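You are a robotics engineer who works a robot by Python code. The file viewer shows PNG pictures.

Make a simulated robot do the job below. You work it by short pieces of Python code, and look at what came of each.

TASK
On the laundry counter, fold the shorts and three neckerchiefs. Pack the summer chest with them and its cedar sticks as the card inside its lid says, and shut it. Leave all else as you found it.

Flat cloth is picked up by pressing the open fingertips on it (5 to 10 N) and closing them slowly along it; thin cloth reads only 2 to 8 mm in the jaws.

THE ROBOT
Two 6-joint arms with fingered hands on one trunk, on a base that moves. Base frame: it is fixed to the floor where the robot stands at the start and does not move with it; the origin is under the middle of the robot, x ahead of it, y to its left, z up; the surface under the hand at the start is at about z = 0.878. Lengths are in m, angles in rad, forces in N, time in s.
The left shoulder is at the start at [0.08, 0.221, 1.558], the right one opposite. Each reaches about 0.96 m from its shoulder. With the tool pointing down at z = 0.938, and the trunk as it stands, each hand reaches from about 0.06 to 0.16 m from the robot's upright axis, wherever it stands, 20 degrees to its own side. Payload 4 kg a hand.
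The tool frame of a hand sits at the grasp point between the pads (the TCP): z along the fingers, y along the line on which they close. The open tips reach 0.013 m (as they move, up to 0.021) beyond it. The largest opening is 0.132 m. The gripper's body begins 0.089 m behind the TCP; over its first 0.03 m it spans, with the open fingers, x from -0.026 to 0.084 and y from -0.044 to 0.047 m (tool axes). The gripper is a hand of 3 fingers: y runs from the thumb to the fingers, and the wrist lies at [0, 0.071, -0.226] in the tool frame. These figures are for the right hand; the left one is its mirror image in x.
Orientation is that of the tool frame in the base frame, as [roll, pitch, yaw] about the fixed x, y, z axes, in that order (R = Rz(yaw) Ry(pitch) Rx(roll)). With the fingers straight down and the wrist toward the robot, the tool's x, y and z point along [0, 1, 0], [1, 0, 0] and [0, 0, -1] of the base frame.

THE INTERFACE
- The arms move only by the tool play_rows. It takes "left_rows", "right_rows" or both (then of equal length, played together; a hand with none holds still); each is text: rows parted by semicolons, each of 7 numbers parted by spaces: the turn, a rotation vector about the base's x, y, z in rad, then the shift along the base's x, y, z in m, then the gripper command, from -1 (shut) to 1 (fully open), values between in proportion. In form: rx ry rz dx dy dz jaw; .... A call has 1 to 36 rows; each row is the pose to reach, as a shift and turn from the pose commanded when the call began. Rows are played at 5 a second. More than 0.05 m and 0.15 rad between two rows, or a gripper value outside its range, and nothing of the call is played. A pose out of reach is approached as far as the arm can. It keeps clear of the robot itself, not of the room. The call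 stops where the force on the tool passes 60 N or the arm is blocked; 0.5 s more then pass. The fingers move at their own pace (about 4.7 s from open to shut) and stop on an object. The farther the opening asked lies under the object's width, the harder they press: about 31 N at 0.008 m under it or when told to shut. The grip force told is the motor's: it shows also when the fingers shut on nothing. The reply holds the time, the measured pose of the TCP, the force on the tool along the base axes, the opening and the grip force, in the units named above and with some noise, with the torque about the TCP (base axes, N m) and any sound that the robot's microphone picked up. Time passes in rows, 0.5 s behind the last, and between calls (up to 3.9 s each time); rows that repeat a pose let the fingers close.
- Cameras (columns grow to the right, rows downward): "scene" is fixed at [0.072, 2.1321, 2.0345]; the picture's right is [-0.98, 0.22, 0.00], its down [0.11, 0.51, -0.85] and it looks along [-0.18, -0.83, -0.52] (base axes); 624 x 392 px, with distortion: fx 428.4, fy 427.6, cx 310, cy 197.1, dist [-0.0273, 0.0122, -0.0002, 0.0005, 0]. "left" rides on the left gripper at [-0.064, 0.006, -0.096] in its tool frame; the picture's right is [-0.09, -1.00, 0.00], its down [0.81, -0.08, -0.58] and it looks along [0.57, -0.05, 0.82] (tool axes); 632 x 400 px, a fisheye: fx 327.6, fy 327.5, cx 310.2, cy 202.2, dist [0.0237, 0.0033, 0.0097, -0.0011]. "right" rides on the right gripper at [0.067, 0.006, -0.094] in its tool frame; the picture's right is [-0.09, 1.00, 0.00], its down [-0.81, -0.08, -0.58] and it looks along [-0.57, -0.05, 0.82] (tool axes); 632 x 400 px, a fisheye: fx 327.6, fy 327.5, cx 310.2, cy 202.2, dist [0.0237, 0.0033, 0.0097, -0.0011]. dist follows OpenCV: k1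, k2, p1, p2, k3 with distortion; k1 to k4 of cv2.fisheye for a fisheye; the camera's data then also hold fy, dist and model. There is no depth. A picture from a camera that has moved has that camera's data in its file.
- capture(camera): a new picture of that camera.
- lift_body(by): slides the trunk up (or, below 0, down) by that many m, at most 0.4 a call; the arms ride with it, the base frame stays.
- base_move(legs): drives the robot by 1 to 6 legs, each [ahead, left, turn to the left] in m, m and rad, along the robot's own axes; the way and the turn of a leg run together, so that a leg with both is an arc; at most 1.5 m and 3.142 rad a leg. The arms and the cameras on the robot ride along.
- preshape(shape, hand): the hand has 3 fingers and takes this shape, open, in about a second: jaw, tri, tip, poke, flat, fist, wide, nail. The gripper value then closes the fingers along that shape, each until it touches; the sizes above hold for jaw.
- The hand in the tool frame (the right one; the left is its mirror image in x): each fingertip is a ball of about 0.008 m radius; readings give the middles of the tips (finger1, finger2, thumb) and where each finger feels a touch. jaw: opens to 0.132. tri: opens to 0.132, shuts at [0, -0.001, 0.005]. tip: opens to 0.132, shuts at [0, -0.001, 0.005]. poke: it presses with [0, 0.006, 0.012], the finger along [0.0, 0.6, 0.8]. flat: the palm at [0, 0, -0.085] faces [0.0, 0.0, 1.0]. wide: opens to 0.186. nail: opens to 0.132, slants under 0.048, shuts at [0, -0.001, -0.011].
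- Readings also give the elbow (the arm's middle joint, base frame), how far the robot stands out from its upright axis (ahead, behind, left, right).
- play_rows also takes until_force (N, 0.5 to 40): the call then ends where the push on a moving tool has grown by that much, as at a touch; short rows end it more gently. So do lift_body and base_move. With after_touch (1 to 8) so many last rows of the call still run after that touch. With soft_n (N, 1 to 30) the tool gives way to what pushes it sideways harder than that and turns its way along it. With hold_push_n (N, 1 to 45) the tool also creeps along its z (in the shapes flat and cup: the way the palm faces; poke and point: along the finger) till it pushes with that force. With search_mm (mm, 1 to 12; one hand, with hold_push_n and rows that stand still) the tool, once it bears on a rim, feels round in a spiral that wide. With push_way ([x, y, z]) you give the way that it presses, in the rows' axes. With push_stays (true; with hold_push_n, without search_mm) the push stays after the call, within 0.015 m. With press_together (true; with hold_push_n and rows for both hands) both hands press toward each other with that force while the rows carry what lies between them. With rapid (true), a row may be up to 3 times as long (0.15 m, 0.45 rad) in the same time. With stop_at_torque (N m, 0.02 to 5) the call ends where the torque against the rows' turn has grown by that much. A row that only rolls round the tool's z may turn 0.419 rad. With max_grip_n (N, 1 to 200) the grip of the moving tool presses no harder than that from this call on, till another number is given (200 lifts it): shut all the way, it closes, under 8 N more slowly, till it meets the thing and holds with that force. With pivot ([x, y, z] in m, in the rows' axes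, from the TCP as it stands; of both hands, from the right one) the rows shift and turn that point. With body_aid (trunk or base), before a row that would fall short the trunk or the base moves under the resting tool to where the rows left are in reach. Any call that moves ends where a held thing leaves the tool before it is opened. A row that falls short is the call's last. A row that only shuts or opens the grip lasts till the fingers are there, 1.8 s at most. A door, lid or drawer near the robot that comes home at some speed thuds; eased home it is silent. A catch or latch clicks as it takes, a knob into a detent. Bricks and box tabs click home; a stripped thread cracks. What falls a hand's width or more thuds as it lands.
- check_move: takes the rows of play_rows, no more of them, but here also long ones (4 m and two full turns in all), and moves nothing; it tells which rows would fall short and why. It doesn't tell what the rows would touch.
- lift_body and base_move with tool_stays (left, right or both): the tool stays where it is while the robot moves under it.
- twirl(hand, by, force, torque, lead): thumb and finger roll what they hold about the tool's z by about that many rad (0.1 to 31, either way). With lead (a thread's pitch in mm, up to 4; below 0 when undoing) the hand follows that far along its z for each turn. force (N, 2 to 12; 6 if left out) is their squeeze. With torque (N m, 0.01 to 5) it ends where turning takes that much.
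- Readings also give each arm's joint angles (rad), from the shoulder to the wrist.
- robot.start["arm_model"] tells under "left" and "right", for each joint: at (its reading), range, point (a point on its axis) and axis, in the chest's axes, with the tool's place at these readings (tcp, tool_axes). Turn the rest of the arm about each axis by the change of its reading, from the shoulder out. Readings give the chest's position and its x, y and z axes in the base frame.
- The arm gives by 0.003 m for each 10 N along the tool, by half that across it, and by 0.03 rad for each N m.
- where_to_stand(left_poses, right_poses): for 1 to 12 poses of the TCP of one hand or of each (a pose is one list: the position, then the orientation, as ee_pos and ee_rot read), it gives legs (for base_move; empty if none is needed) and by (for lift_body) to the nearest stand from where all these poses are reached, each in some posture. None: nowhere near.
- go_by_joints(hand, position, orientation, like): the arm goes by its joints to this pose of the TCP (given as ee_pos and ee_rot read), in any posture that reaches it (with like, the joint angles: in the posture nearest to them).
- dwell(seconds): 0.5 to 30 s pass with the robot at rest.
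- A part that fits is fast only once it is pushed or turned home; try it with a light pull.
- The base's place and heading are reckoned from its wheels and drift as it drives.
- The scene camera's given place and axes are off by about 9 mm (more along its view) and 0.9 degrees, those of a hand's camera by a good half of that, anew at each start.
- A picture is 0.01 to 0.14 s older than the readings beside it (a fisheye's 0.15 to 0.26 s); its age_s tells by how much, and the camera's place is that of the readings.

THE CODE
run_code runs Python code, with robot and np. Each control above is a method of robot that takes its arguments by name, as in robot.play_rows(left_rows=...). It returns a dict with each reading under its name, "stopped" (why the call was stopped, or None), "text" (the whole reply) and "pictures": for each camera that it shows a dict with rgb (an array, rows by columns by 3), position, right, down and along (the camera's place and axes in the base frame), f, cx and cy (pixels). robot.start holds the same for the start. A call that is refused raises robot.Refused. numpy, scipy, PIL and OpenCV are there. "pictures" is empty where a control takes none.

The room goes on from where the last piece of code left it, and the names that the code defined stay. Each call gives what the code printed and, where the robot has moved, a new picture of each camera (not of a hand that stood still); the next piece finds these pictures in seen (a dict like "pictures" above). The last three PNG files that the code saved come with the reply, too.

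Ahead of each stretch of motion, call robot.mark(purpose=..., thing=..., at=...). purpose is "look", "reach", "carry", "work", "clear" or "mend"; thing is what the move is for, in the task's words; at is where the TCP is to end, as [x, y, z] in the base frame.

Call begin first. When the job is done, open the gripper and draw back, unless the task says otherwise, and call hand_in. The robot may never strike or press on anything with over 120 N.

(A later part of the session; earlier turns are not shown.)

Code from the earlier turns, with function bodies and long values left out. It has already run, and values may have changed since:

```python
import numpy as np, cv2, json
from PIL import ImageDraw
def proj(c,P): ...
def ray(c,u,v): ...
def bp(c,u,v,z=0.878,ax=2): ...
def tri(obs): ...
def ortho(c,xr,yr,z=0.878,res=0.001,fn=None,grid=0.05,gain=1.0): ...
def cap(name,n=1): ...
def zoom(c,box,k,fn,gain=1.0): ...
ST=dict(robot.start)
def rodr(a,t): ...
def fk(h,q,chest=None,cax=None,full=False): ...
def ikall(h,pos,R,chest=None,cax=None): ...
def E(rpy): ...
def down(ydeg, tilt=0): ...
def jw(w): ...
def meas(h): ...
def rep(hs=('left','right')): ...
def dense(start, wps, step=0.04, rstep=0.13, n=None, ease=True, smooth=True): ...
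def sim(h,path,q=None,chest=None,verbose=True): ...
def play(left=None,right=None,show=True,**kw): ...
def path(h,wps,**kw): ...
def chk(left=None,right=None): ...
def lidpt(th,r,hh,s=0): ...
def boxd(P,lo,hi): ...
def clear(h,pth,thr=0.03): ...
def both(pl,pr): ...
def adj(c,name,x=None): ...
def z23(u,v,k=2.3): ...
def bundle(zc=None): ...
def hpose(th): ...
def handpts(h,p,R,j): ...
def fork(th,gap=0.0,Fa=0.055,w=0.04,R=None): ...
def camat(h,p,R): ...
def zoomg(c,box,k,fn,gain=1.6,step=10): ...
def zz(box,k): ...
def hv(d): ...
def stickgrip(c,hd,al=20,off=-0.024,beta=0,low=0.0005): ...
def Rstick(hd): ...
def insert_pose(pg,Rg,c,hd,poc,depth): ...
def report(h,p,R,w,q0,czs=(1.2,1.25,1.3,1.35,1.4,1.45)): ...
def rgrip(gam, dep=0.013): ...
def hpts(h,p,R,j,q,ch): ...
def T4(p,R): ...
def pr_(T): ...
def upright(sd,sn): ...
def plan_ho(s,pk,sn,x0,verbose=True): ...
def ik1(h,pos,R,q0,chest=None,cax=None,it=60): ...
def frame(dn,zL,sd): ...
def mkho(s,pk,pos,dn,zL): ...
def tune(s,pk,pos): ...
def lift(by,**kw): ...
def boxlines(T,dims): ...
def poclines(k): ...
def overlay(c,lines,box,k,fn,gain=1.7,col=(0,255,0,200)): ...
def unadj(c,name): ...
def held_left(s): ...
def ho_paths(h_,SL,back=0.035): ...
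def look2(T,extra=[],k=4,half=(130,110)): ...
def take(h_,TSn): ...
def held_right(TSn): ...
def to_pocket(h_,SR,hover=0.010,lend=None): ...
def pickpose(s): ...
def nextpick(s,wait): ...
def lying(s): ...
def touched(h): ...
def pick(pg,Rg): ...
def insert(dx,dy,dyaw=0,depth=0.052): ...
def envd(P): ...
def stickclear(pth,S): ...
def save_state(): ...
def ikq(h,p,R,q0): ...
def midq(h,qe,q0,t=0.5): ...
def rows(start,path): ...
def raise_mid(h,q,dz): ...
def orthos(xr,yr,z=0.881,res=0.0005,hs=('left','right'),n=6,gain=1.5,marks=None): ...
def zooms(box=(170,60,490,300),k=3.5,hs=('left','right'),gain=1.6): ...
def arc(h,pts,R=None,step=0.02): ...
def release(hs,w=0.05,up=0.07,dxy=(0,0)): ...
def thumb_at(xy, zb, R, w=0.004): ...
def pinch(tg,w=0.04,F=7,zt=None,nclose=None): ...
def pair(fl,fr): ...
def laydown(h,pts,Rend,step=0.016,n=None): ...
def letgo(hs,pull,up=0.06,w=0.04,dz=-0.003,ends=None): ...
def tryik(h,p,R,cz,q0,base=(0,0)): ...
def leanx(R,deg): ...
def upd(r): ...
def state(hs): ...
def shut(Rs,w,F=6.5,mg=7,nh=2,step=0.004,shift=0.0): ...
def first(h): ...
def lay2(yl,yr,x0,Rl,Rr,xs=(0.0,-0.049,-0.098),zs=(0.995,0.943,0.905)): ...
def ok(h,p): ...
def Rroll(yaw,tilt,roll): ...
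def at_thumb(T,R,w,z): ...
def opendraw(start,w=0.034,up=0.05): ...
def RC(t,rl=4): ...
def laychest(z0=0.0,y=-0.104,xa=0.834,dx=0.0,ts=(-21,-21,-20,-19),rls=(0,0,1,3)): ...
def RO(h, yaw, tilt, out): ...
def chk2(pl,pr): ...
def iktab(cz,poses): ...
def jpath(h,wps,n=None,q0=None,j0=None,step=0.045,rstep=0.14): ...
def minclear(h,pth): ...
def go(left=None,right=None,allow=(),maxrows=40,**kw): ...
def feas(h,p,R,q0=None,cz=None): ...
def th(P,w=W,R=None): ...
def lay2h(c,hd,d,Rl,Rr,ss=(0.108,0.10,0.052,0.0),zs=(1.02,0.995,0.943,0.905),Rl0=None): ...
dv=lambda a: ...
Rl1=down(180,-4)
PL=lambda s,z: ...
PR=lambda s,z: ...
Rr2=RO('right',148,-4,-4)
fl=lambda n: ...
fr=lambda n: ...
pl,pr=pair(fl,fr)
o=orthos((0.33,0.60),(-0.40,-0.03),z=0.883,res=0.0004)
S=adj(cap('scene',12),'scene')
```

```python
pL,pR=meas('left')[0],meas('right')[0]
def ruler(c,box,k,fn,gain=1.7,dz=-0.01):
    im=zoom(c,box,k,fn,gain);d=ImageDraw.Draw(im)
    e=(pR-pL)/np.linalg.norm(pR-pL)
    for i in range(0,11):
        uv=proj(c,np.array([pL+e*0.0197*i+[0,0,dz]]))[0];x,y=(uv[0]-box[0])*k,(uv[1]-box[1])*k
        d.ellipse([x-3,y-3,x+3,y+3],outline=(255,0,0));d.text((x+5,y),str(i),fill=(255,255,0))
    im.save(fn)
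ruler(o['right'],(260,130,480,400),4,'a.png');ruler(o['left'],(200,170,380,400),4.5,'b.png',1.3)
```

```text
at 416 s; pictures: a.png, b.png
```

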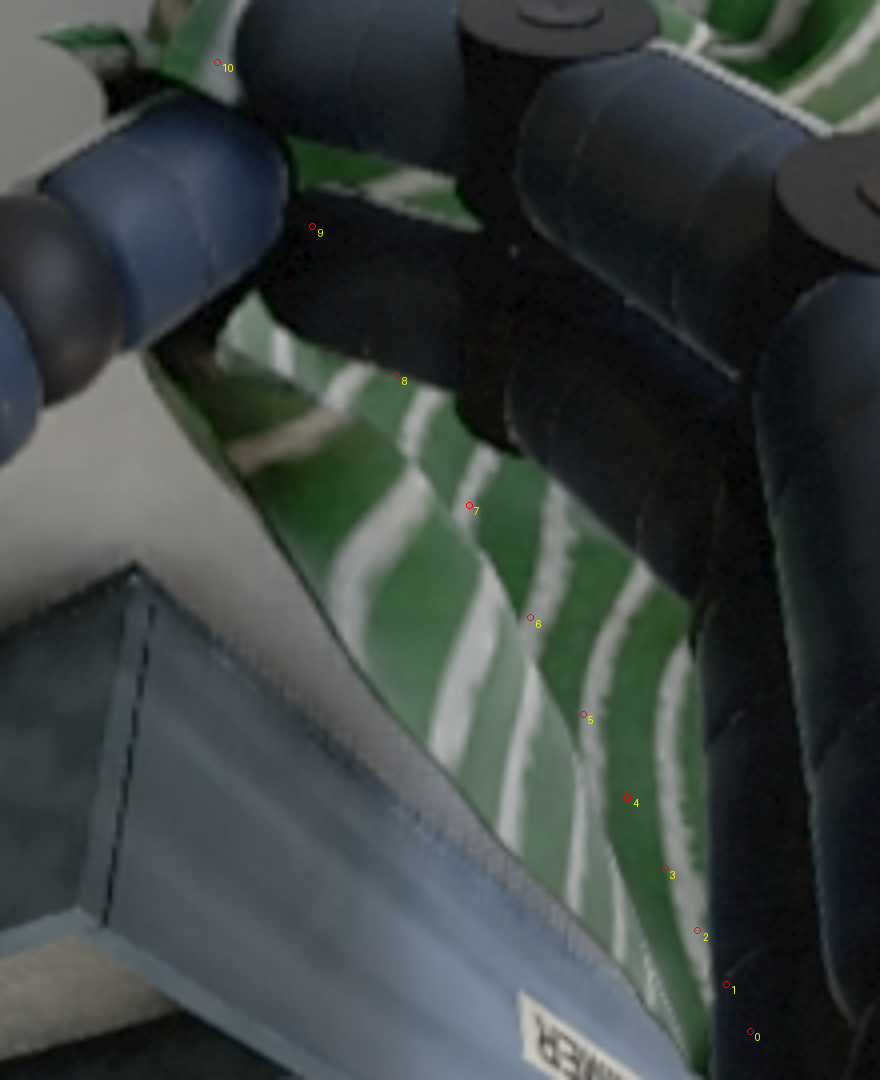

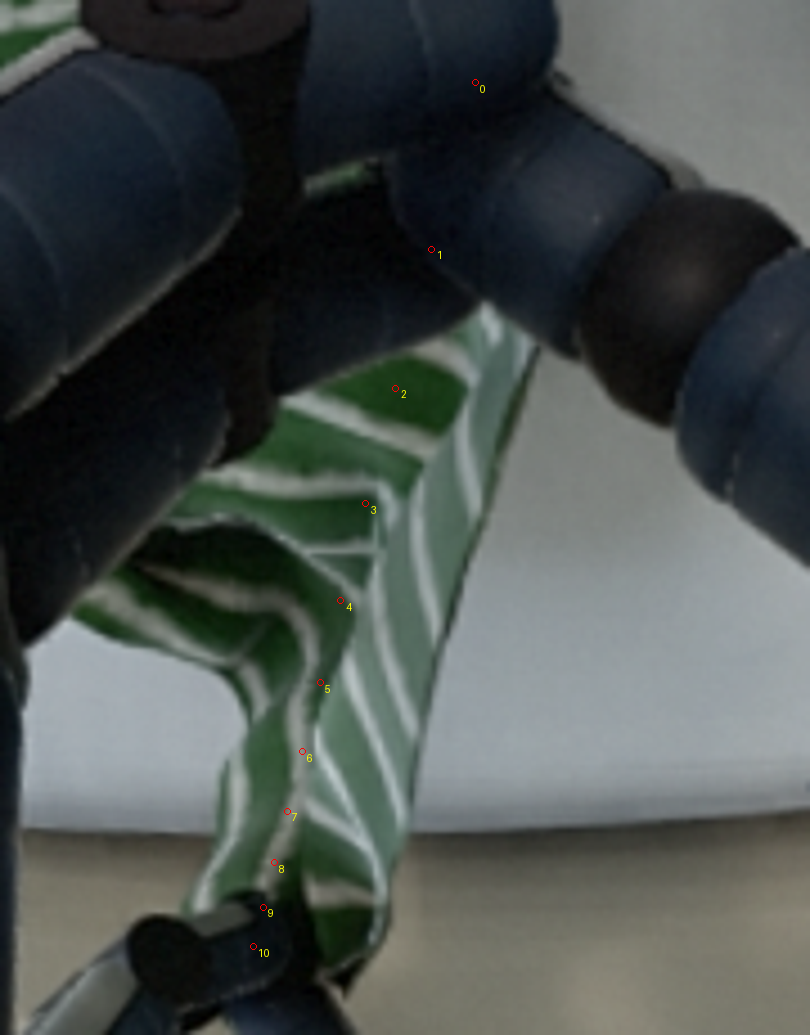

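```python
qr=np.array(ST['right_joint angles']);ql=np.array(ST['left_joint angles'])
for cz in (1.50,1.56,1.60):
    print('cz',cz)
    for p in [(0.31,-0.315,1.14),(0.34,-0.315,1.14),(0.45,-0.315,1.0),(0.56,-0.315,0.895)]:
        print(' R',p,[feas('right',np.array(p),RO('right',yaw,tilt,-4),qr,cz) for yaw,tilt in ((146,2),(146,-10),(150,-20))])
    for p in [(0.32,-0.11,1.14),(0.45,-0.11,1.0),(0.585,-0.11,0.895)]:
        print(' L',p,[feas('left',np.array(p),down(180,tilt),ql,cz) for tilt in (-4,-15,-25)])
for tilt in (-10,-20,-25,-30):
    print(tilt,[ (x,{k:round(v,3) for k,v in minclear('left',[(np.array([x,-0.11,0.897]),down(180,tilt),j)]).items() if v<0.02}) for x,j in ((0.575,-1),(0.59,-1),(0.575,jw(0.03)))])
```

```text
cz 1.5
 R (0.31, -0.315, 1.14) [None, None, None]
 R (0.34, -0.315, 1.14) [None, None, None]
 R (0.45, -0.315, 1.0) [[0.14, -0.09, 2.08, 2.81, 1.41, 0.38], [0.07, -0.22, 2.15, 2.66, 1.19, 0.51], [0.03, -0.33, 2.17, 2.55, 0.96, 0.59]]
 R (0.56, -0.315, 0.895) [[0.1, 0.16, 1.49, 2.75, 1.1, 0.54], [0.05, 0.05, 1.57, 2.56, 0.93, 0.71], [0.02, -0.04, 1.6, 2.39, 0.74, 0.83]]
 L (0.32, -0.11, 1.14) [[-1.13, 0.18, 2.21, -0.73, -1.9, -2.43], [-1.24, 0.1, 2.23, -0.91, -1.78, -2.37], [-1.33, 0.04, 2.22, -1.08, -1.67, -2.29]]
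 L (0.45, -0.11, 1.0) [[-0.86, 0.17, 1.75, -0.56, -1.4, -2.34], [-0.93, 0.1, 1.79, -0.76, -1.28, -2.22], [-1.0, 0.04, 1.79, -0.96, -1.19, -2.07]]
 L (0.585, -0.11, 0.895) [[-0.67, 0.44, 1.06, -0.56, -0.93, -2.27], [-0.72, 0.35, 1.14, -0.8, -0.85, -2.08], [-0.76, 0.29, 1.15, -1.08, -0.79, -1.84]]
cz 1.56
 R (0.31, -0.315, 1.14) [None, None, None]
 R (0.34, -0.315, 1.14) [[0.21, -0.29, 2.52, 2.85, 1.61, 0.26], None, None]
 R (0.45, -0.315, 1.0) [[0.14, -0.13, 1.94, 2.8, 1.24, 0.44], [0.07, -0.24, 1.99, 2.62, 1.03, 0.61], [0.03, -0.34, 2.01, 2.46, 0.81, 0.73]]
 R (0.56, -0.315, 0.895) [[0.1, 0.18, 1.29, 2.71, 0.93, 0.63], [0.05, 0.08, 1.36, 2.47, 0.78, 0.85], [0.02, -0.01, 1.39, 2.22, 0.62, 1.05]]
 L (0.32, -0.11, 1.14) [[-1.13, 0.08, 2.13, -0.69, -1.76, -2.3], [-1.24, 0.01, 2.14, -0.89, -1.66, -2.22], [-1.33, -0.04, 2.12, -1.08, -1.58, -2.12]]
 L (0.45, -0.11, 1.0) [[-0.86, 0.15, 1.61, -0.59, -1.25, -2.24], [-0.93, 0.08, 1.64, -0.8, -1.16, -2.09], [-1.0, 0.03, 1.62, -1.03, -1.1, -1.91]]
 L (0.585, -0.11, 0.895) [[-0.67, 0.52, 0.76, -0.68, -0.75, -2.09], [-0.72, 0.42, 0.85, -0.97, -0.71, -1.84], [-0.76, 0.37, 0.85, -1.3, -0.71, -1.53]]
cz 1.6
 R (0.31, -0.315, 1.14) [None, [0.13, -0.61, 2.52, 2.7, 1.15, 0.46], [0.07, -0.75, 2.51, 2.55, 0.87, 0.61]]
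 R (0.34, -0.315, 1.14) [[0.21, -0.36, 2.43, 2.85, 1.47, 0.3], [0.11, -0.51, 2.47, 2.7, 1.21, 0.46], [0.06, -0.65, 2.48, 2.57, 0.93, 0.58]]
 R (0.45, -0.315, 1.0) [[0.14, -0.14, 1.83, 2.78, 1.13, 0.49], [0.07, -0.24, 1.88, 2.58, 0.93, 0.68], [0.03, -0.33, 1.88, 2.39, 0.73, 0.84]]
 R (0.56, -0.315, 0.895) [[0.1, 0.21, 1.12, 2.66, 0.81, 0.71], [0.05, 0.11, 1.19, 2.37, 0.69, 0.98], [0.02, 0.04, 1.22, 2.06, 0.55, 1.25]]
 L (0.32, -0.11, 1.14) [[-1.13, 0.03, 2.06, -0.68, -1.67, -2.23], [-1.24, -0.03, 2.06, -0.88, -1.58, -2.13], [-1.33, -0.08, 2.03, -1.08, -1.53, -2.02]]
 L (0.45, -0.11, 1.0) [[-0.86, 0.15, 1.5, -0.61, -1.16, -2.17], [-0.93, 0.08, 1.52, -0.84, -1.08, -1.99], [-1.0, 0.04, 1.49, -1.08, -1.04, -1.8]]
 L (0.585, -0.11, 0.895) [[-0.67, 0.7, 0.28, -0.97, -0.55, -1.73], [-0.72, 0.53, 0.52, -1.22, -0.61, -1.53], [-0.76, 0.5, 0.49, -1.58, -0.68, -1.18]]
-10 [(0.575, {'counter': 0.005, 'chest': 0.01}), (0.59, {'counter': 0.005, 'chest': -0.005}), (0.575, {'counter': 0.002, 'chest': 0.002})]
-20 [(0.575, {'counter': 0.004, 'chest': 0.019}), (0.59, {'counter': 0.004, 'chest': 0.004}), (0.575, {'counter': -0.002, 'chest': 0.012})]
-25 [(0.575, {'counter': 0.003}), (0.59, {'counter': 0.003, 'chest': 0.009}), (0.575, {'counter': -0.003, 'chest': 0.017})]
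-30 [(0.575, {'counter': 0.003}), (0.59, {'counter': 0.003, 'chest': 0.014}), (0.575, {'counter': -0.005, 'chest': 0.019})]
at 416 s; pictures: none, as the robot has not moved
```

```python
rp=[(260+x/4,130+y/4) for x,y in [(240,470),(345,640),(445,770),(505,845),(572,910),(620,960),(650,1000)]]
lp=[(200+x/4.5,170+y/4.5) for x,y in [(385,895),(380,870),(400,825),(417,735),(437,640),(480,510),(532,345)]]
for off in (-2,-1,0,1):
    P=[]
    for i,r_ in enumerate(rp):
        if 0<=i+off<len(lp):
            t=tri([(o['right'],*r_),(o['left'],*lp[i+off])]);P.append(t)
    print(off)
    for t in P: print('  ',t)
print(pL,pR)
```

```text
-2
   (array([ 0.5311, -0.2349,  1.0145]), [3.174836296488319e-05, 2.0214152983098723e-05])
   (array([ 0.5302, -0.2217,  1.0174]), [0.00039178909920217547, 0.00039108894828726435])
   (array([ 0.5307, -0.2054,  1.019 ]), [0.000967807650998706, 0.000967528783127948])
   (array([ 0.5318, -0.1871,  1.0175]), [0.0008844746989684001, 0.0008842023004186755])
   (array([ 0.5334, -0.1709,  1.0162]), [0.0004261309303519142, 0.0004256883655738271])
-1
   (array([ 0.5327, -0.2523,  1.0064]), [0.0006921635699289492, 0.0006916181371001747])
   (array([ 0.5313, -0.2326,  1.0122]), [0.0009815546298352052, 0.00098121230493424])
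   (array([ 0.5327, -0.2165,  1.0135]), [0.000352848223948221, 0.0003520603453412201])
   (array([ 0.5334, -0.1958,  1.0125]), [9.276820747561257e-05, 9.015809247291195e-05])
   (array([ 0.5344, -0.1773,  1.0117]), [5.5469241808219065e-05, 5.1705667568138654e-05])
   (array([ 0.5374, -0.1581,  1.0093]), [0.00017943331088464526, 0.00017855502662967684])
0
   (array([ 0.5336, -0.2721,  0.9967]), [0.00047550569247321135, 0.0004745434260784882])
   (array([ 0.533 , -0.2501,  1.0037]), [0.0018022037601716188, 0.0018019449536753457])
   (array([ 0.534 , -0.2275,  1.0078]), [0.0009676646523481003, 0.0009673093935479036])
   (array([ 0.5357, -0.207 ,  1.0061]), [0.0015856319868768113, 0.001585398045544451])
   (array([ 0.5363, -0.186 ,  1.0059]), [0.0010410162330283823, 0.001040751594858148])
   (array([ 0.5387, -0.1644,  1.0041]), [0.00023958896398789732, 0.0002388439282642684])
   (array([ 0.542 , -0.1429,  1.0011]), [0.0001986531951368732, 0.0001980915966791833])
1
   (array([ 0.5339, -0.2702,  0.9935]), [0.0016890439837223728, 0.001688720508385475])
   (array([ 0.5359, -0.2454,  0.9985]), [0.0018291188810084249, 0.0018288523366263452])
   (array([ 0.5373, -0.2182,  0.9995]), [0.0023347571361603575, 0.0023345371947749737])
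   (array([ 0.539 , -0.1973,  0.9986]), [0.002716911238313026, 0.0027167058147941543])
   (array([ 0.541 , -0.1728,  0.9973]), [0.001443786471388094, 0.0014435858795715148])
   (array([ 0.5437, -0.1488,  0.9949]), [0.0006744775968651732, 0.0006742644622360176])
[ 0.5337 -0.1139  1.0091] [ 0.5113 -0.3024  1.    ]
at 416 s; pictures: none, as the robot has not moved
```

```python
robot.mark(purpose='mend',thing='green neckerchief',at=[0.345,-0.11,1.14])
lift(0.06)
Rr3=RO('right',145,1,-4)
fl=lambda n:path('left',[([0.46,-0.112,1.125],Rl1,-1),([0.348,-0.11,1.142],Rl1,-1)],step=0.02,n=n)
fr=lambda n:path('right',[([0.445,-0.306,1.122],Rr2,-1),([0.345,-0.308,1.14],Rr3,-1)],step=0.02,n=n)
pl,pr=pair(fl,fr);print(len(pl));both(pl,pr)
go(pl,pr)
o=zooms((150,0,480,300),3)
S=adj(cap('scene',6),'scene');zoom(S,(120,100,220,200),8,'c.png',1.3)
```

```text
t 416.8 stopped None chest [0.0013, -0.0007, 1.5606]
  left pos [0.5337, -0.1139, 1.0677] rot [-3.072, 0.0, -1.571] F [-0.6, -0.2, -2.0] T [0.05, -0.23, -0.05] w 0.003 gf 22.6 q [-0.74, 0.335, 0.0, 1.55, -0.508, -1.3, -2.414]
  right pos [0.5106, -0.3021, 1.0602] rot [-3.075, -0.075, -2.129] F [0.3, -0.4, 0.2] T [0.05, 0.05, 0.0] w 0.0083 gf 21.6 q [0.059, -0.007, 0.0, 1.969, 2.738, 1.302, 0.443]
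12
   arms apart: (0.026, 0, (np.int64(13), np.int64(13)))
t 419.9 stopped None chest [0.0011, -0.0007, 1.5603]
  left pos [0.3475, -0.1101, 1.1433] rot [-3.07, 0.0, -1.571] F [0.9, -0.6, -1.6] T [0.03, -0.01, -0.05] w 0.003 gf 22.3 q [-1.072, 0.108, 0.0, 2.096, -0.667, -1.728, -2.342]
  right pos [0.3451, -0.308, 1.1405] rot [3.128, -0.065, -2.184] F [0.7, 0.7, -0.1] T [-0.03, 0.12, 0.0] w 0.0083 gf 22.1 q [0.162, -0.304, 0.0, 2.52, 2.815, 1.599, 0.314]
at 421 s; pictures: scene, right, left, a.png, b.png, c.png
```

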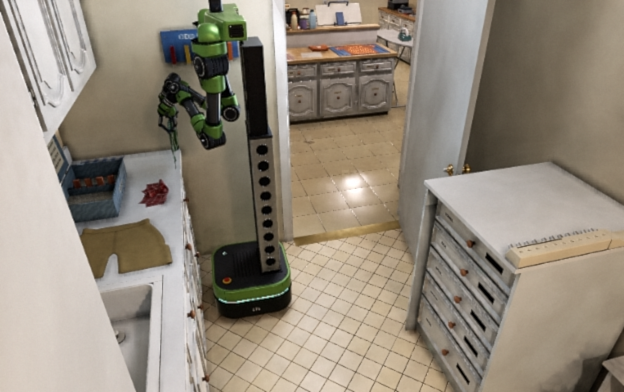

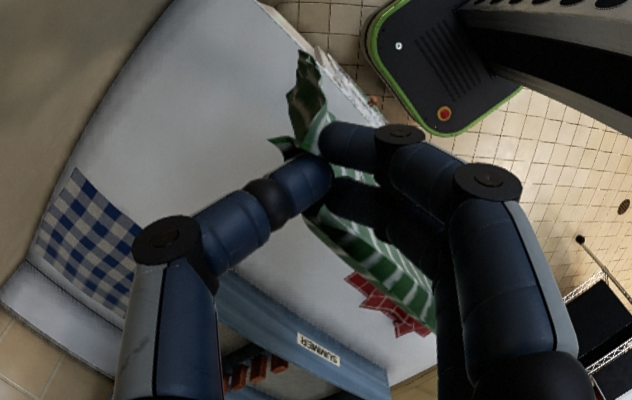

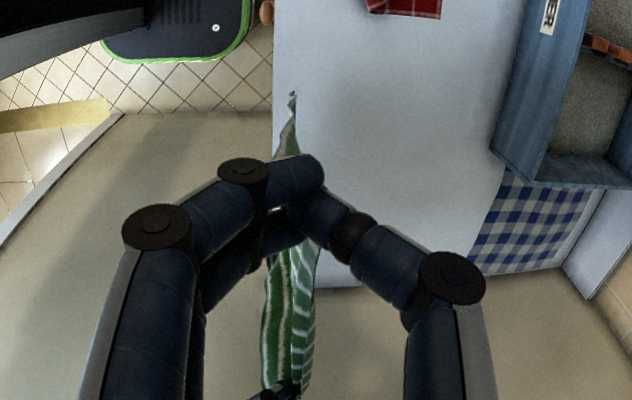

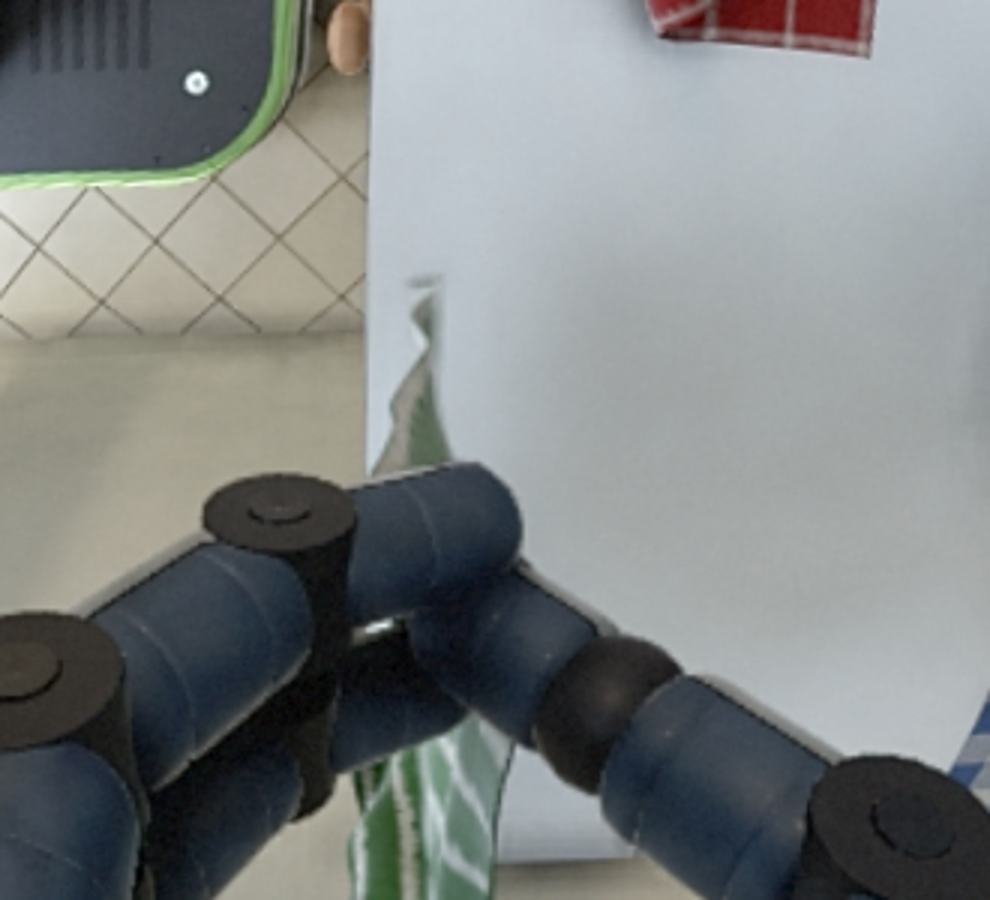

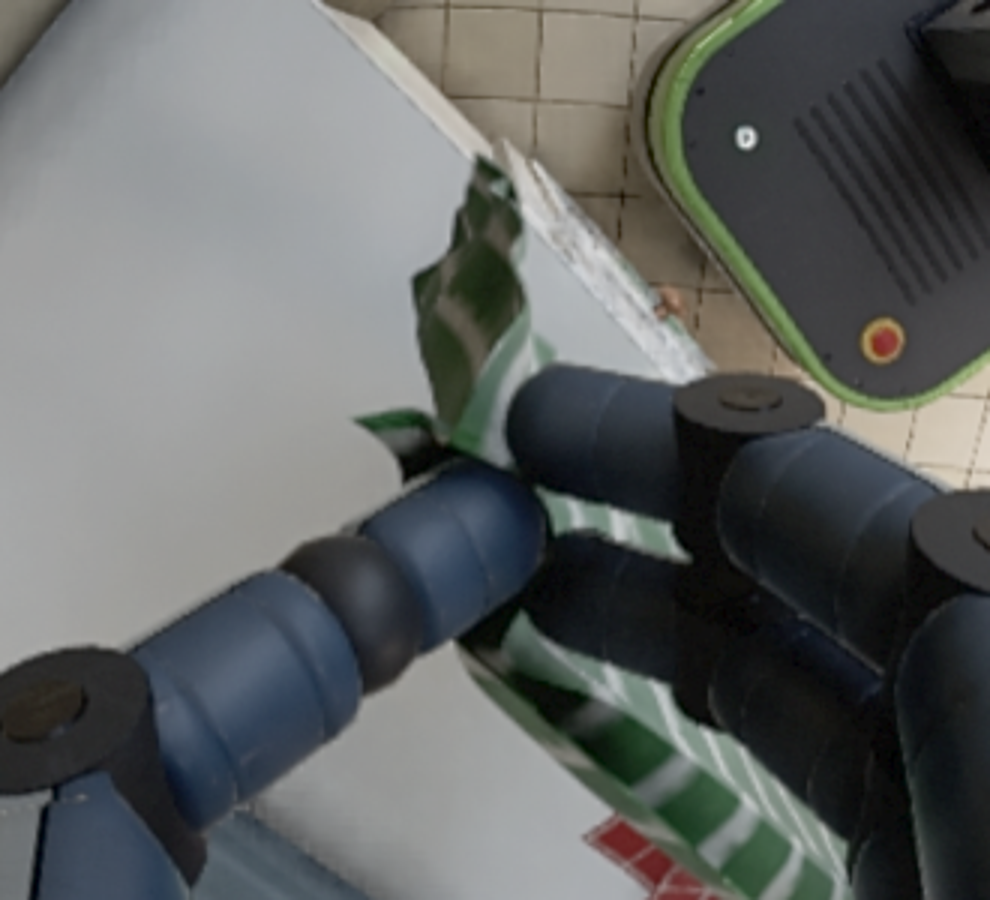

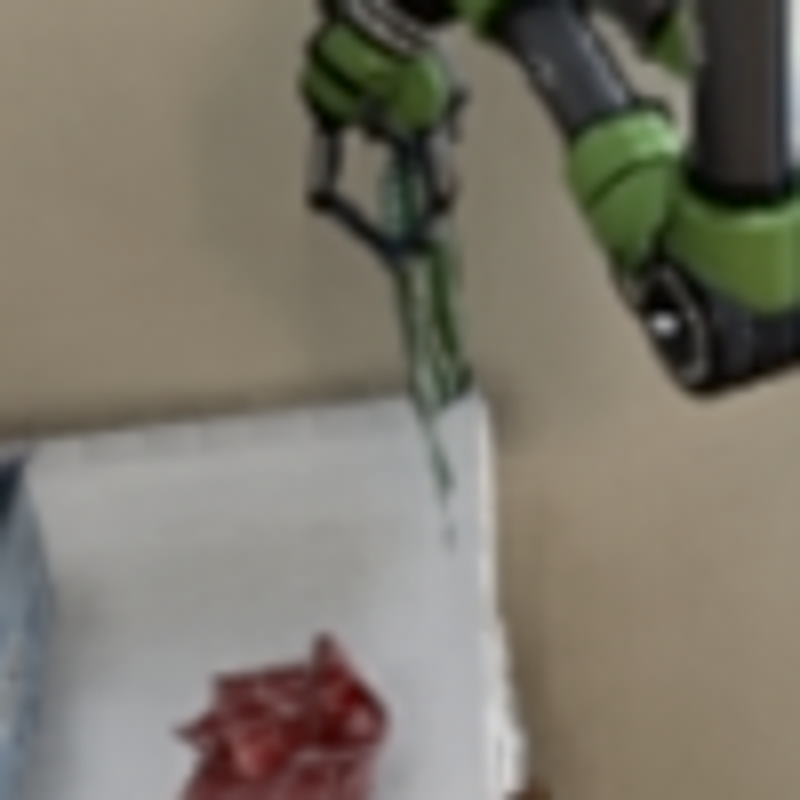

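```python
Rl4=down(180,-14);Rr4=RO('right',147,-4,-4)
fl=lambda n:path('left',[([0.375,-0.11,1.126],Rl1,-1),([0.44,-0.11,1.075],Rl1,-1),([0.52,-0.11,0.99],Rl4,-1)],step=0.016,n=n)
fr=lambda n:path('right',[([0.372,-0.308,1.118],Rr3,-1),([0.435,-0.308,1.066],Rr4,-1),([0.513,-0.308,0.982],Rr4,-1)],step=0.016,n=n)
pl,pr=pair(fl,fr);print(len(pl));both(pl,pr)
robot.mark(purpose='work',thing='green neckerchief',at=list(pl[-1][0]))
go(pl,pr)
o=zooms((60,0,560,400),2.2)
S=adj(cap('scene',10),'scene');zoom(S,(125,135,195,195),14,'c.png',1.3)
```

```text
16
   arms apart: (0.035, 7, (np.int64(13), np.int64(13)))
t 424.8 stopped None chest [0.0014, -0.0006, 1.5603]
  left pos [0.5199, -0.1099, 0.9907] rot [-2.902, -0.002, -1.57] F [-0.2, -0.2, -1.9] T [-0.03, -0.23, -0.06] w 0.003 gf 21.4 q [-0.806, 0.204, 0.0, 1.456, -0.738, -1.042, -2.157]
  right pos [0.5131, -0.3077, 0.9822] rot [-3.072, -0.066, -2.157] F [0.3, 0.8, 0.2] T [-0.06, 0.06, 0.01] w 0.0083 gf 22.2 q [0.072, -0.033, 0.0, 1.766, 2.695, 1.094, 0.562]
at 425 s; pictures: scene, right, left, a.png, b.png, c.png
```

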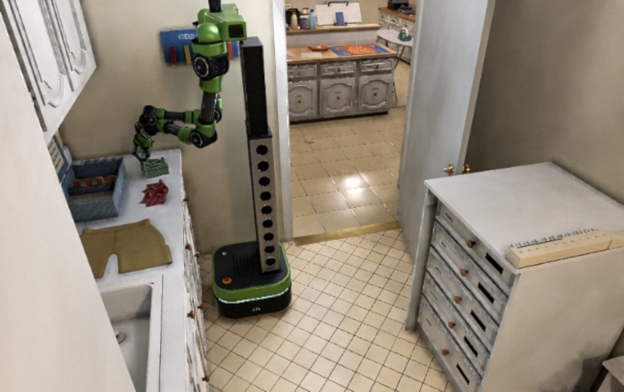

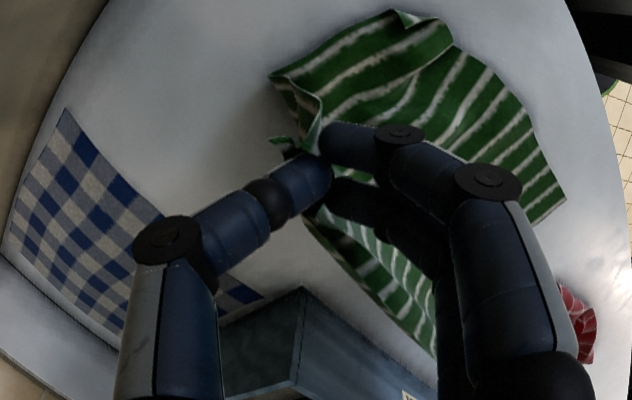

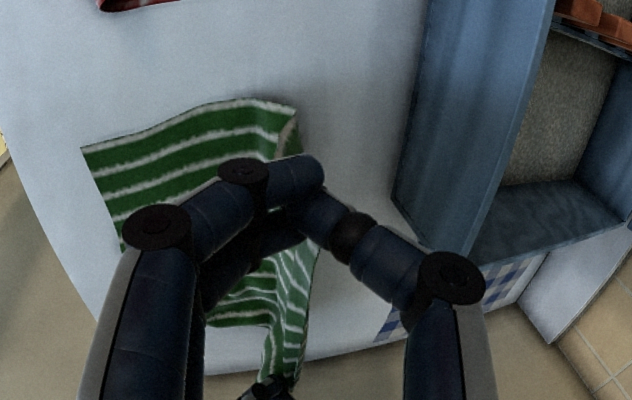

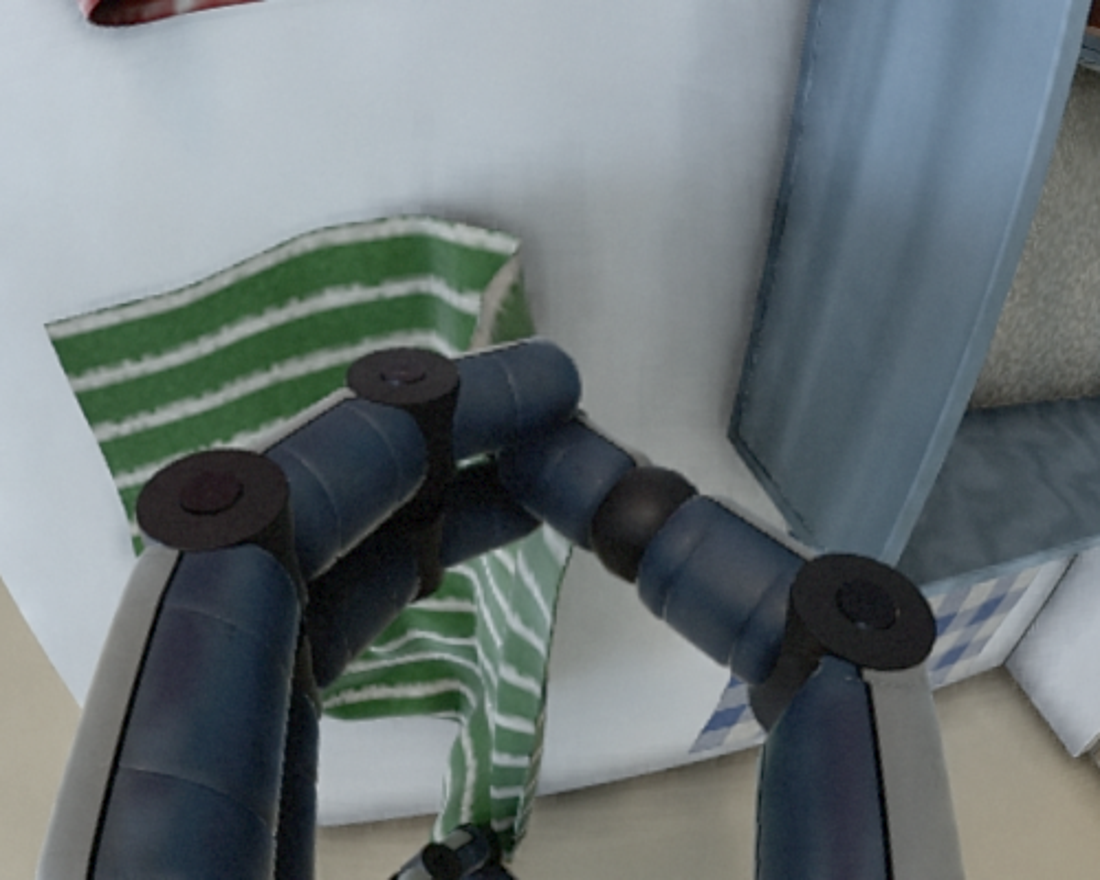

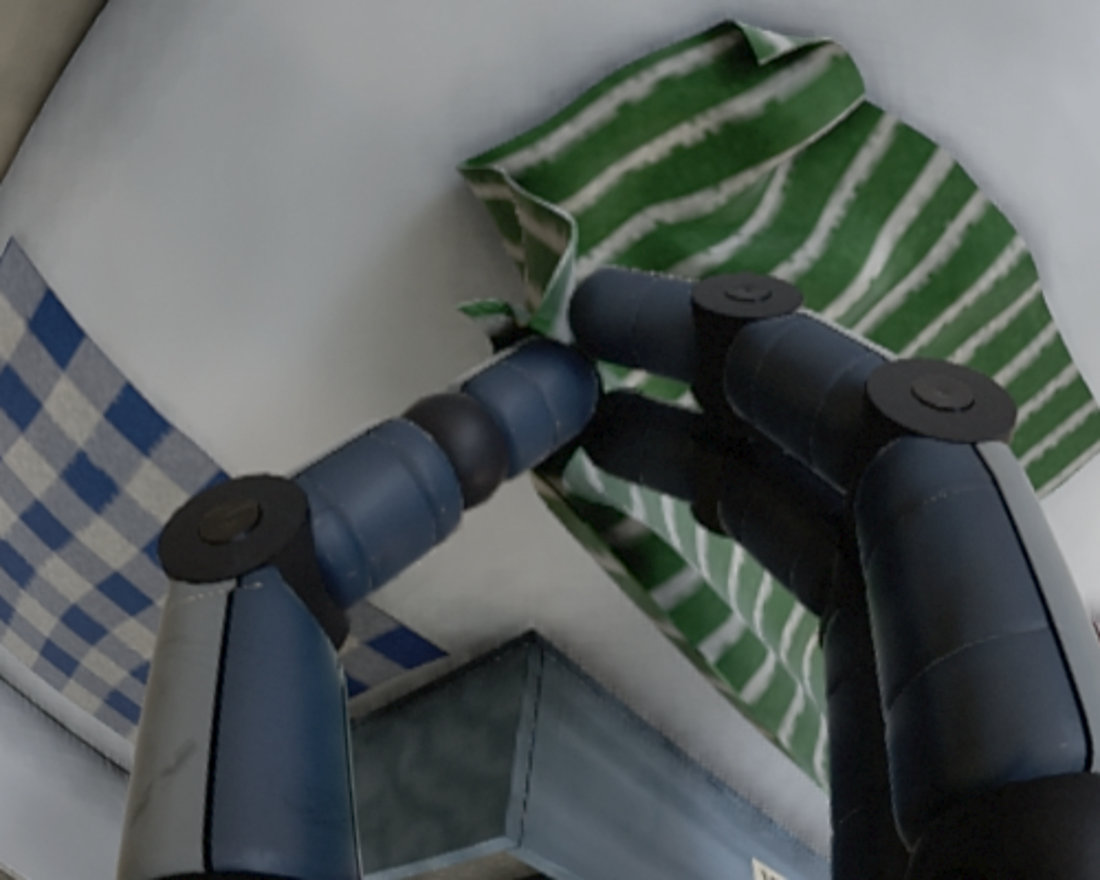

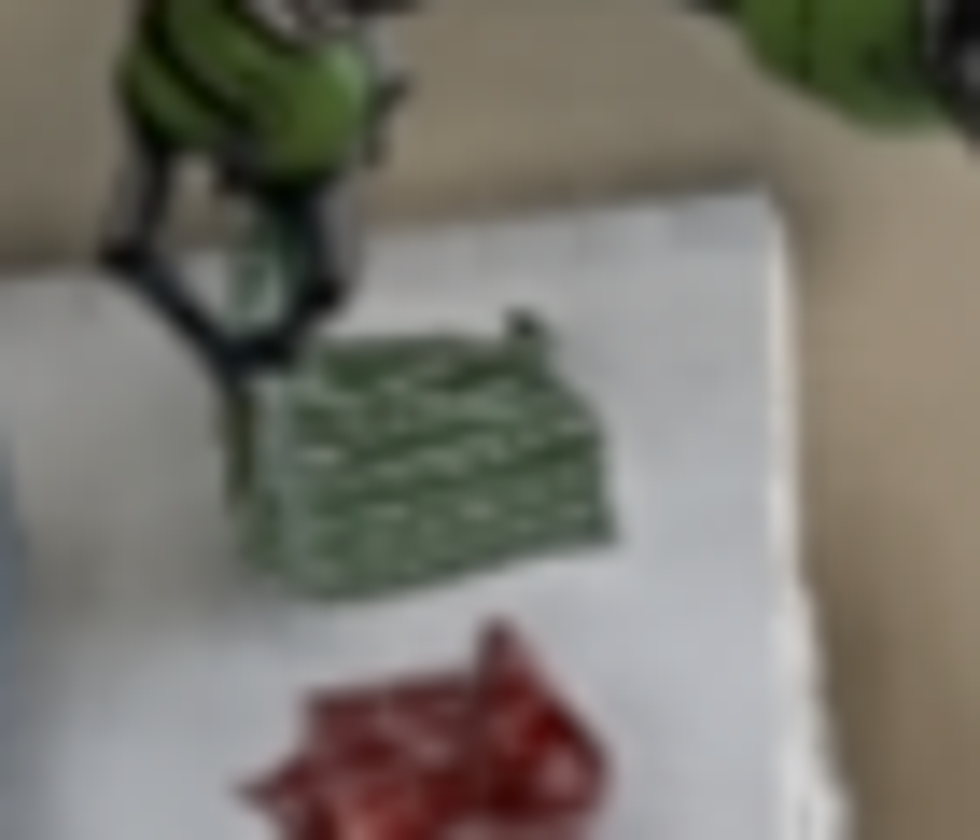

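```python
o=orthos((0.33,0.60),(-0.40,-0.03),z=0.883,res=0.0004)
```

```text
at 425 s; pictures: a.png, b.png
```

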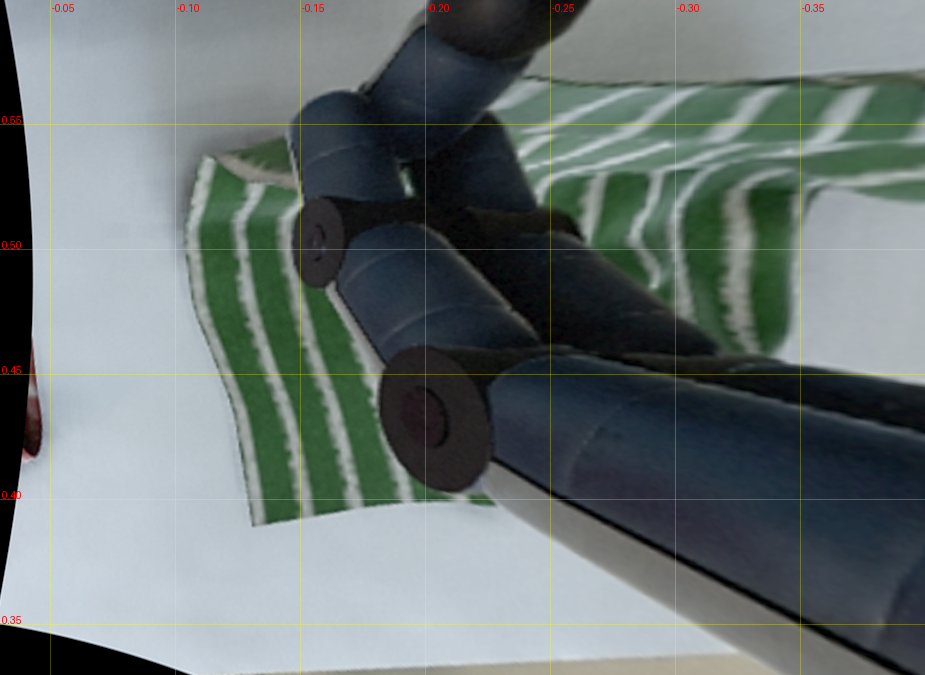

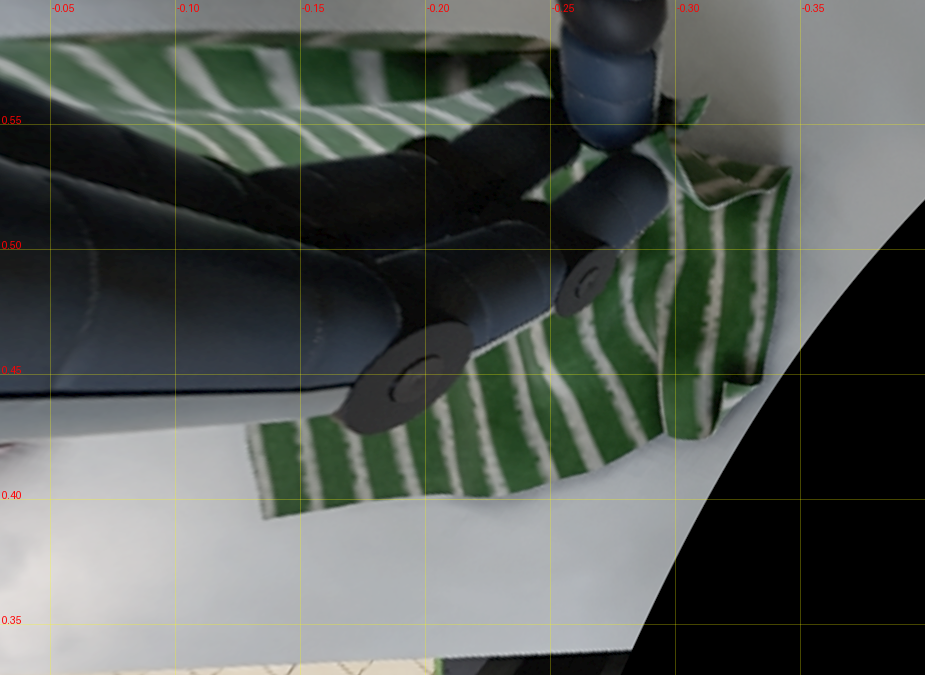

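```python
Rl5=down(180,-2);Rr5=RO('right',143,0,-3)
fl=lambda n:path('left',[([0.49,-0.116,0.987],down(180,-10),-1),([0.45,-0.124,0.958],down(180,-6),-1),([0.42,-0.131,0.925],Rl5,-1),([0.408,-0.134,0.906],Rl5,-1)],step=0.014,n=n)
fr=lambda n:path('right',[([0.50,-0.313,0.977],Rr4,-1),([0.475,-0.32,0.952],Rr5,-1),([0.452,-0.326,0.922],Rr5,-1),([0.442,-0.329,0.906],Rr5,-1)],step=0.014,n=n)
pl,pr=pair(fl,fr);print(len(pl));both(pl,pr)
robot.mark(purpose='work',thing='green neckerchief',at=list(pl[-1][0]))
go(pl,pr)
o=zooms((0,0,632,400),1.8)
S=adj(cap('scene',10),'scene');zoom(S,(125,135,195,195),14,'c.png',1.3)
```

```text
12
   arms apart: (0.034, 11, (np.int64(13), np.int64(17)))
t 427.8 stopped None chest [0.0011, -0.0006, 1.5603]
  left pos [0.4076, -0.1339, 0.9068] rot [-3.109, 0.002, -1.571] F [0.7, -1.1, -1.5] T [0.06, -0.05, -0.02] w 0.003 gf 21.8 q [-0.96, 0.155, 0.0, 1.335, -0.656, -1.114, -1.998]
  right pos [0.4423, -0.3284, 0.9063] rot [-3.142, -0.049, -2.215] F [0.4, 0.7, 0.1] T [0.01, 0.09, 0.03] w 0.0083 gf 21.3 q [0.176, -0.164, 0.0, 1.693, 2.728, 0.941, 0.593]
at 428 s; pictures: scene, right, left, a.png, b.png, c.png
```

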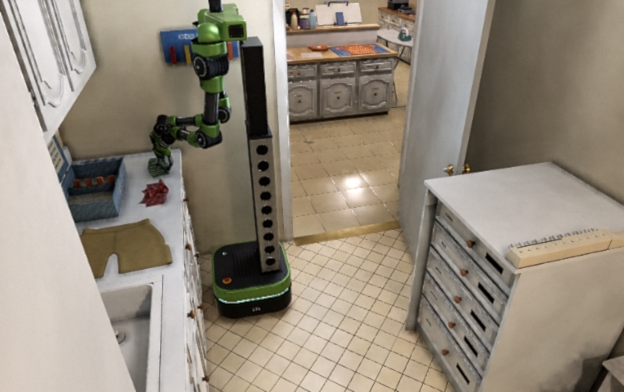

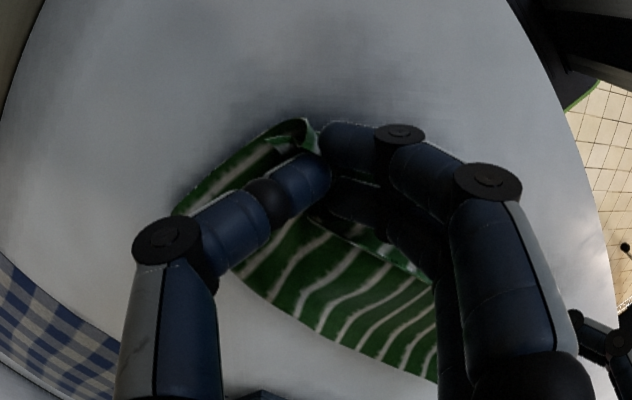

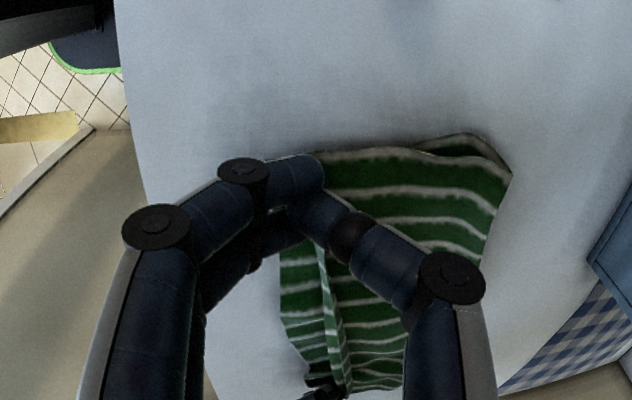

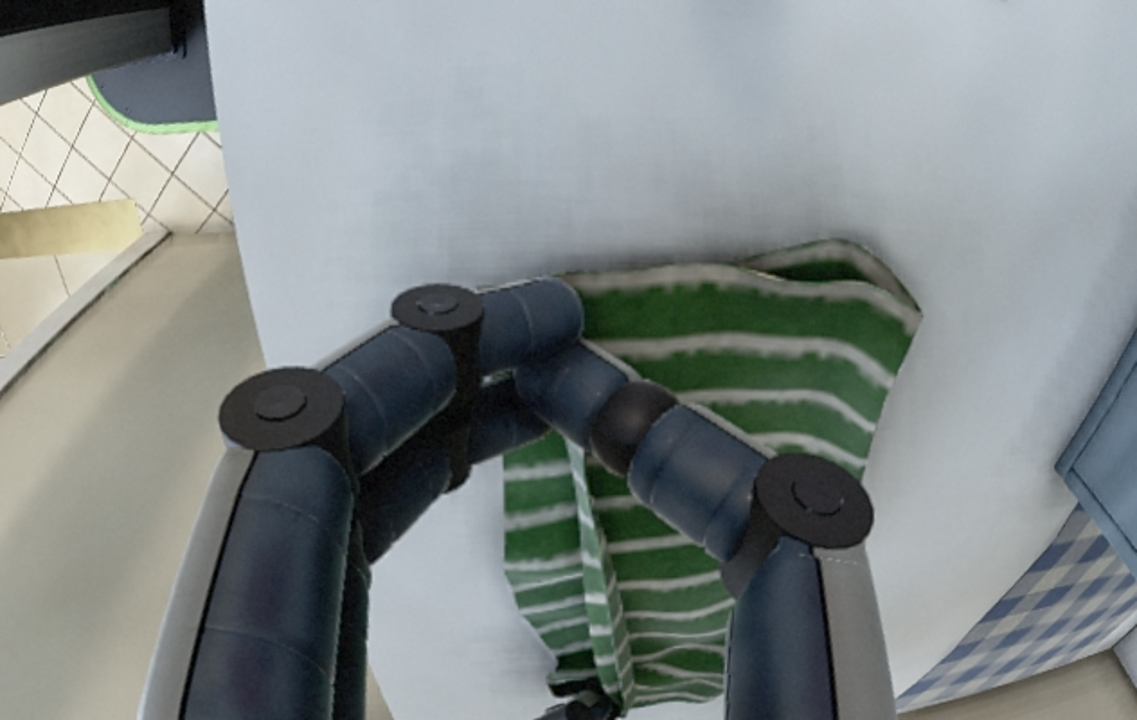

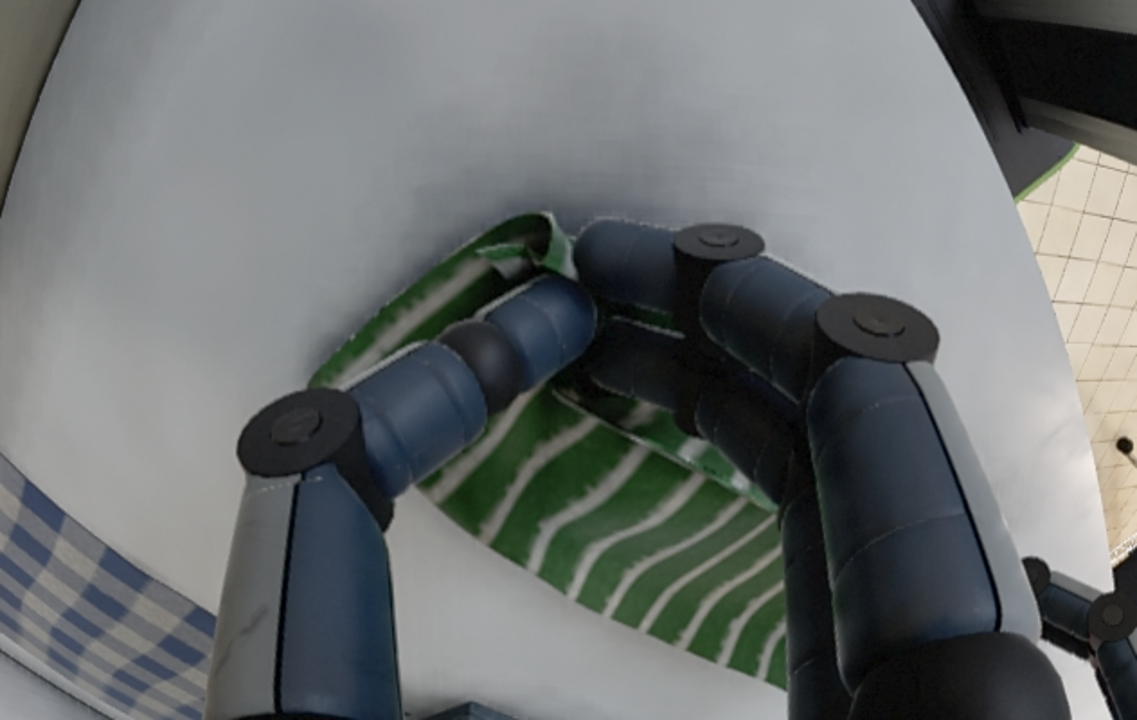

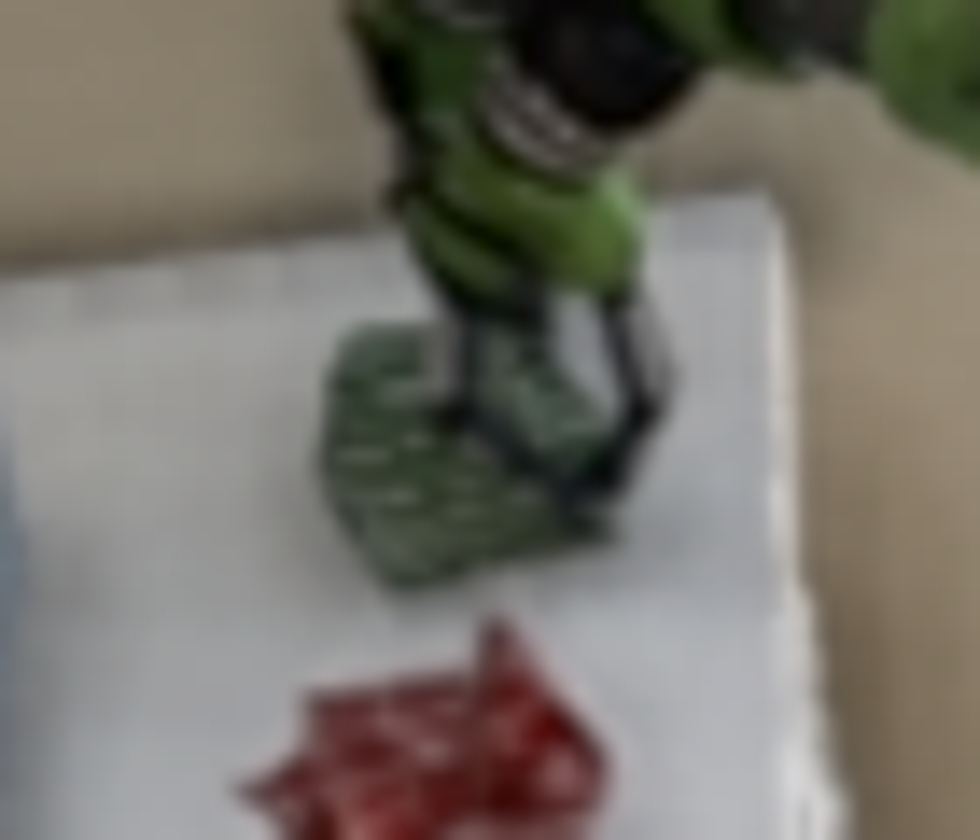

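```python
o=orthos((0.33,0.60),(-0.40,-0.06),z=0.884,res=0.00035)
zoom(o['left'],(250,200,420,400),5,'c.png',1.5)
```

```text
at 428 s; pictures: a.png, b.png, c.png
```

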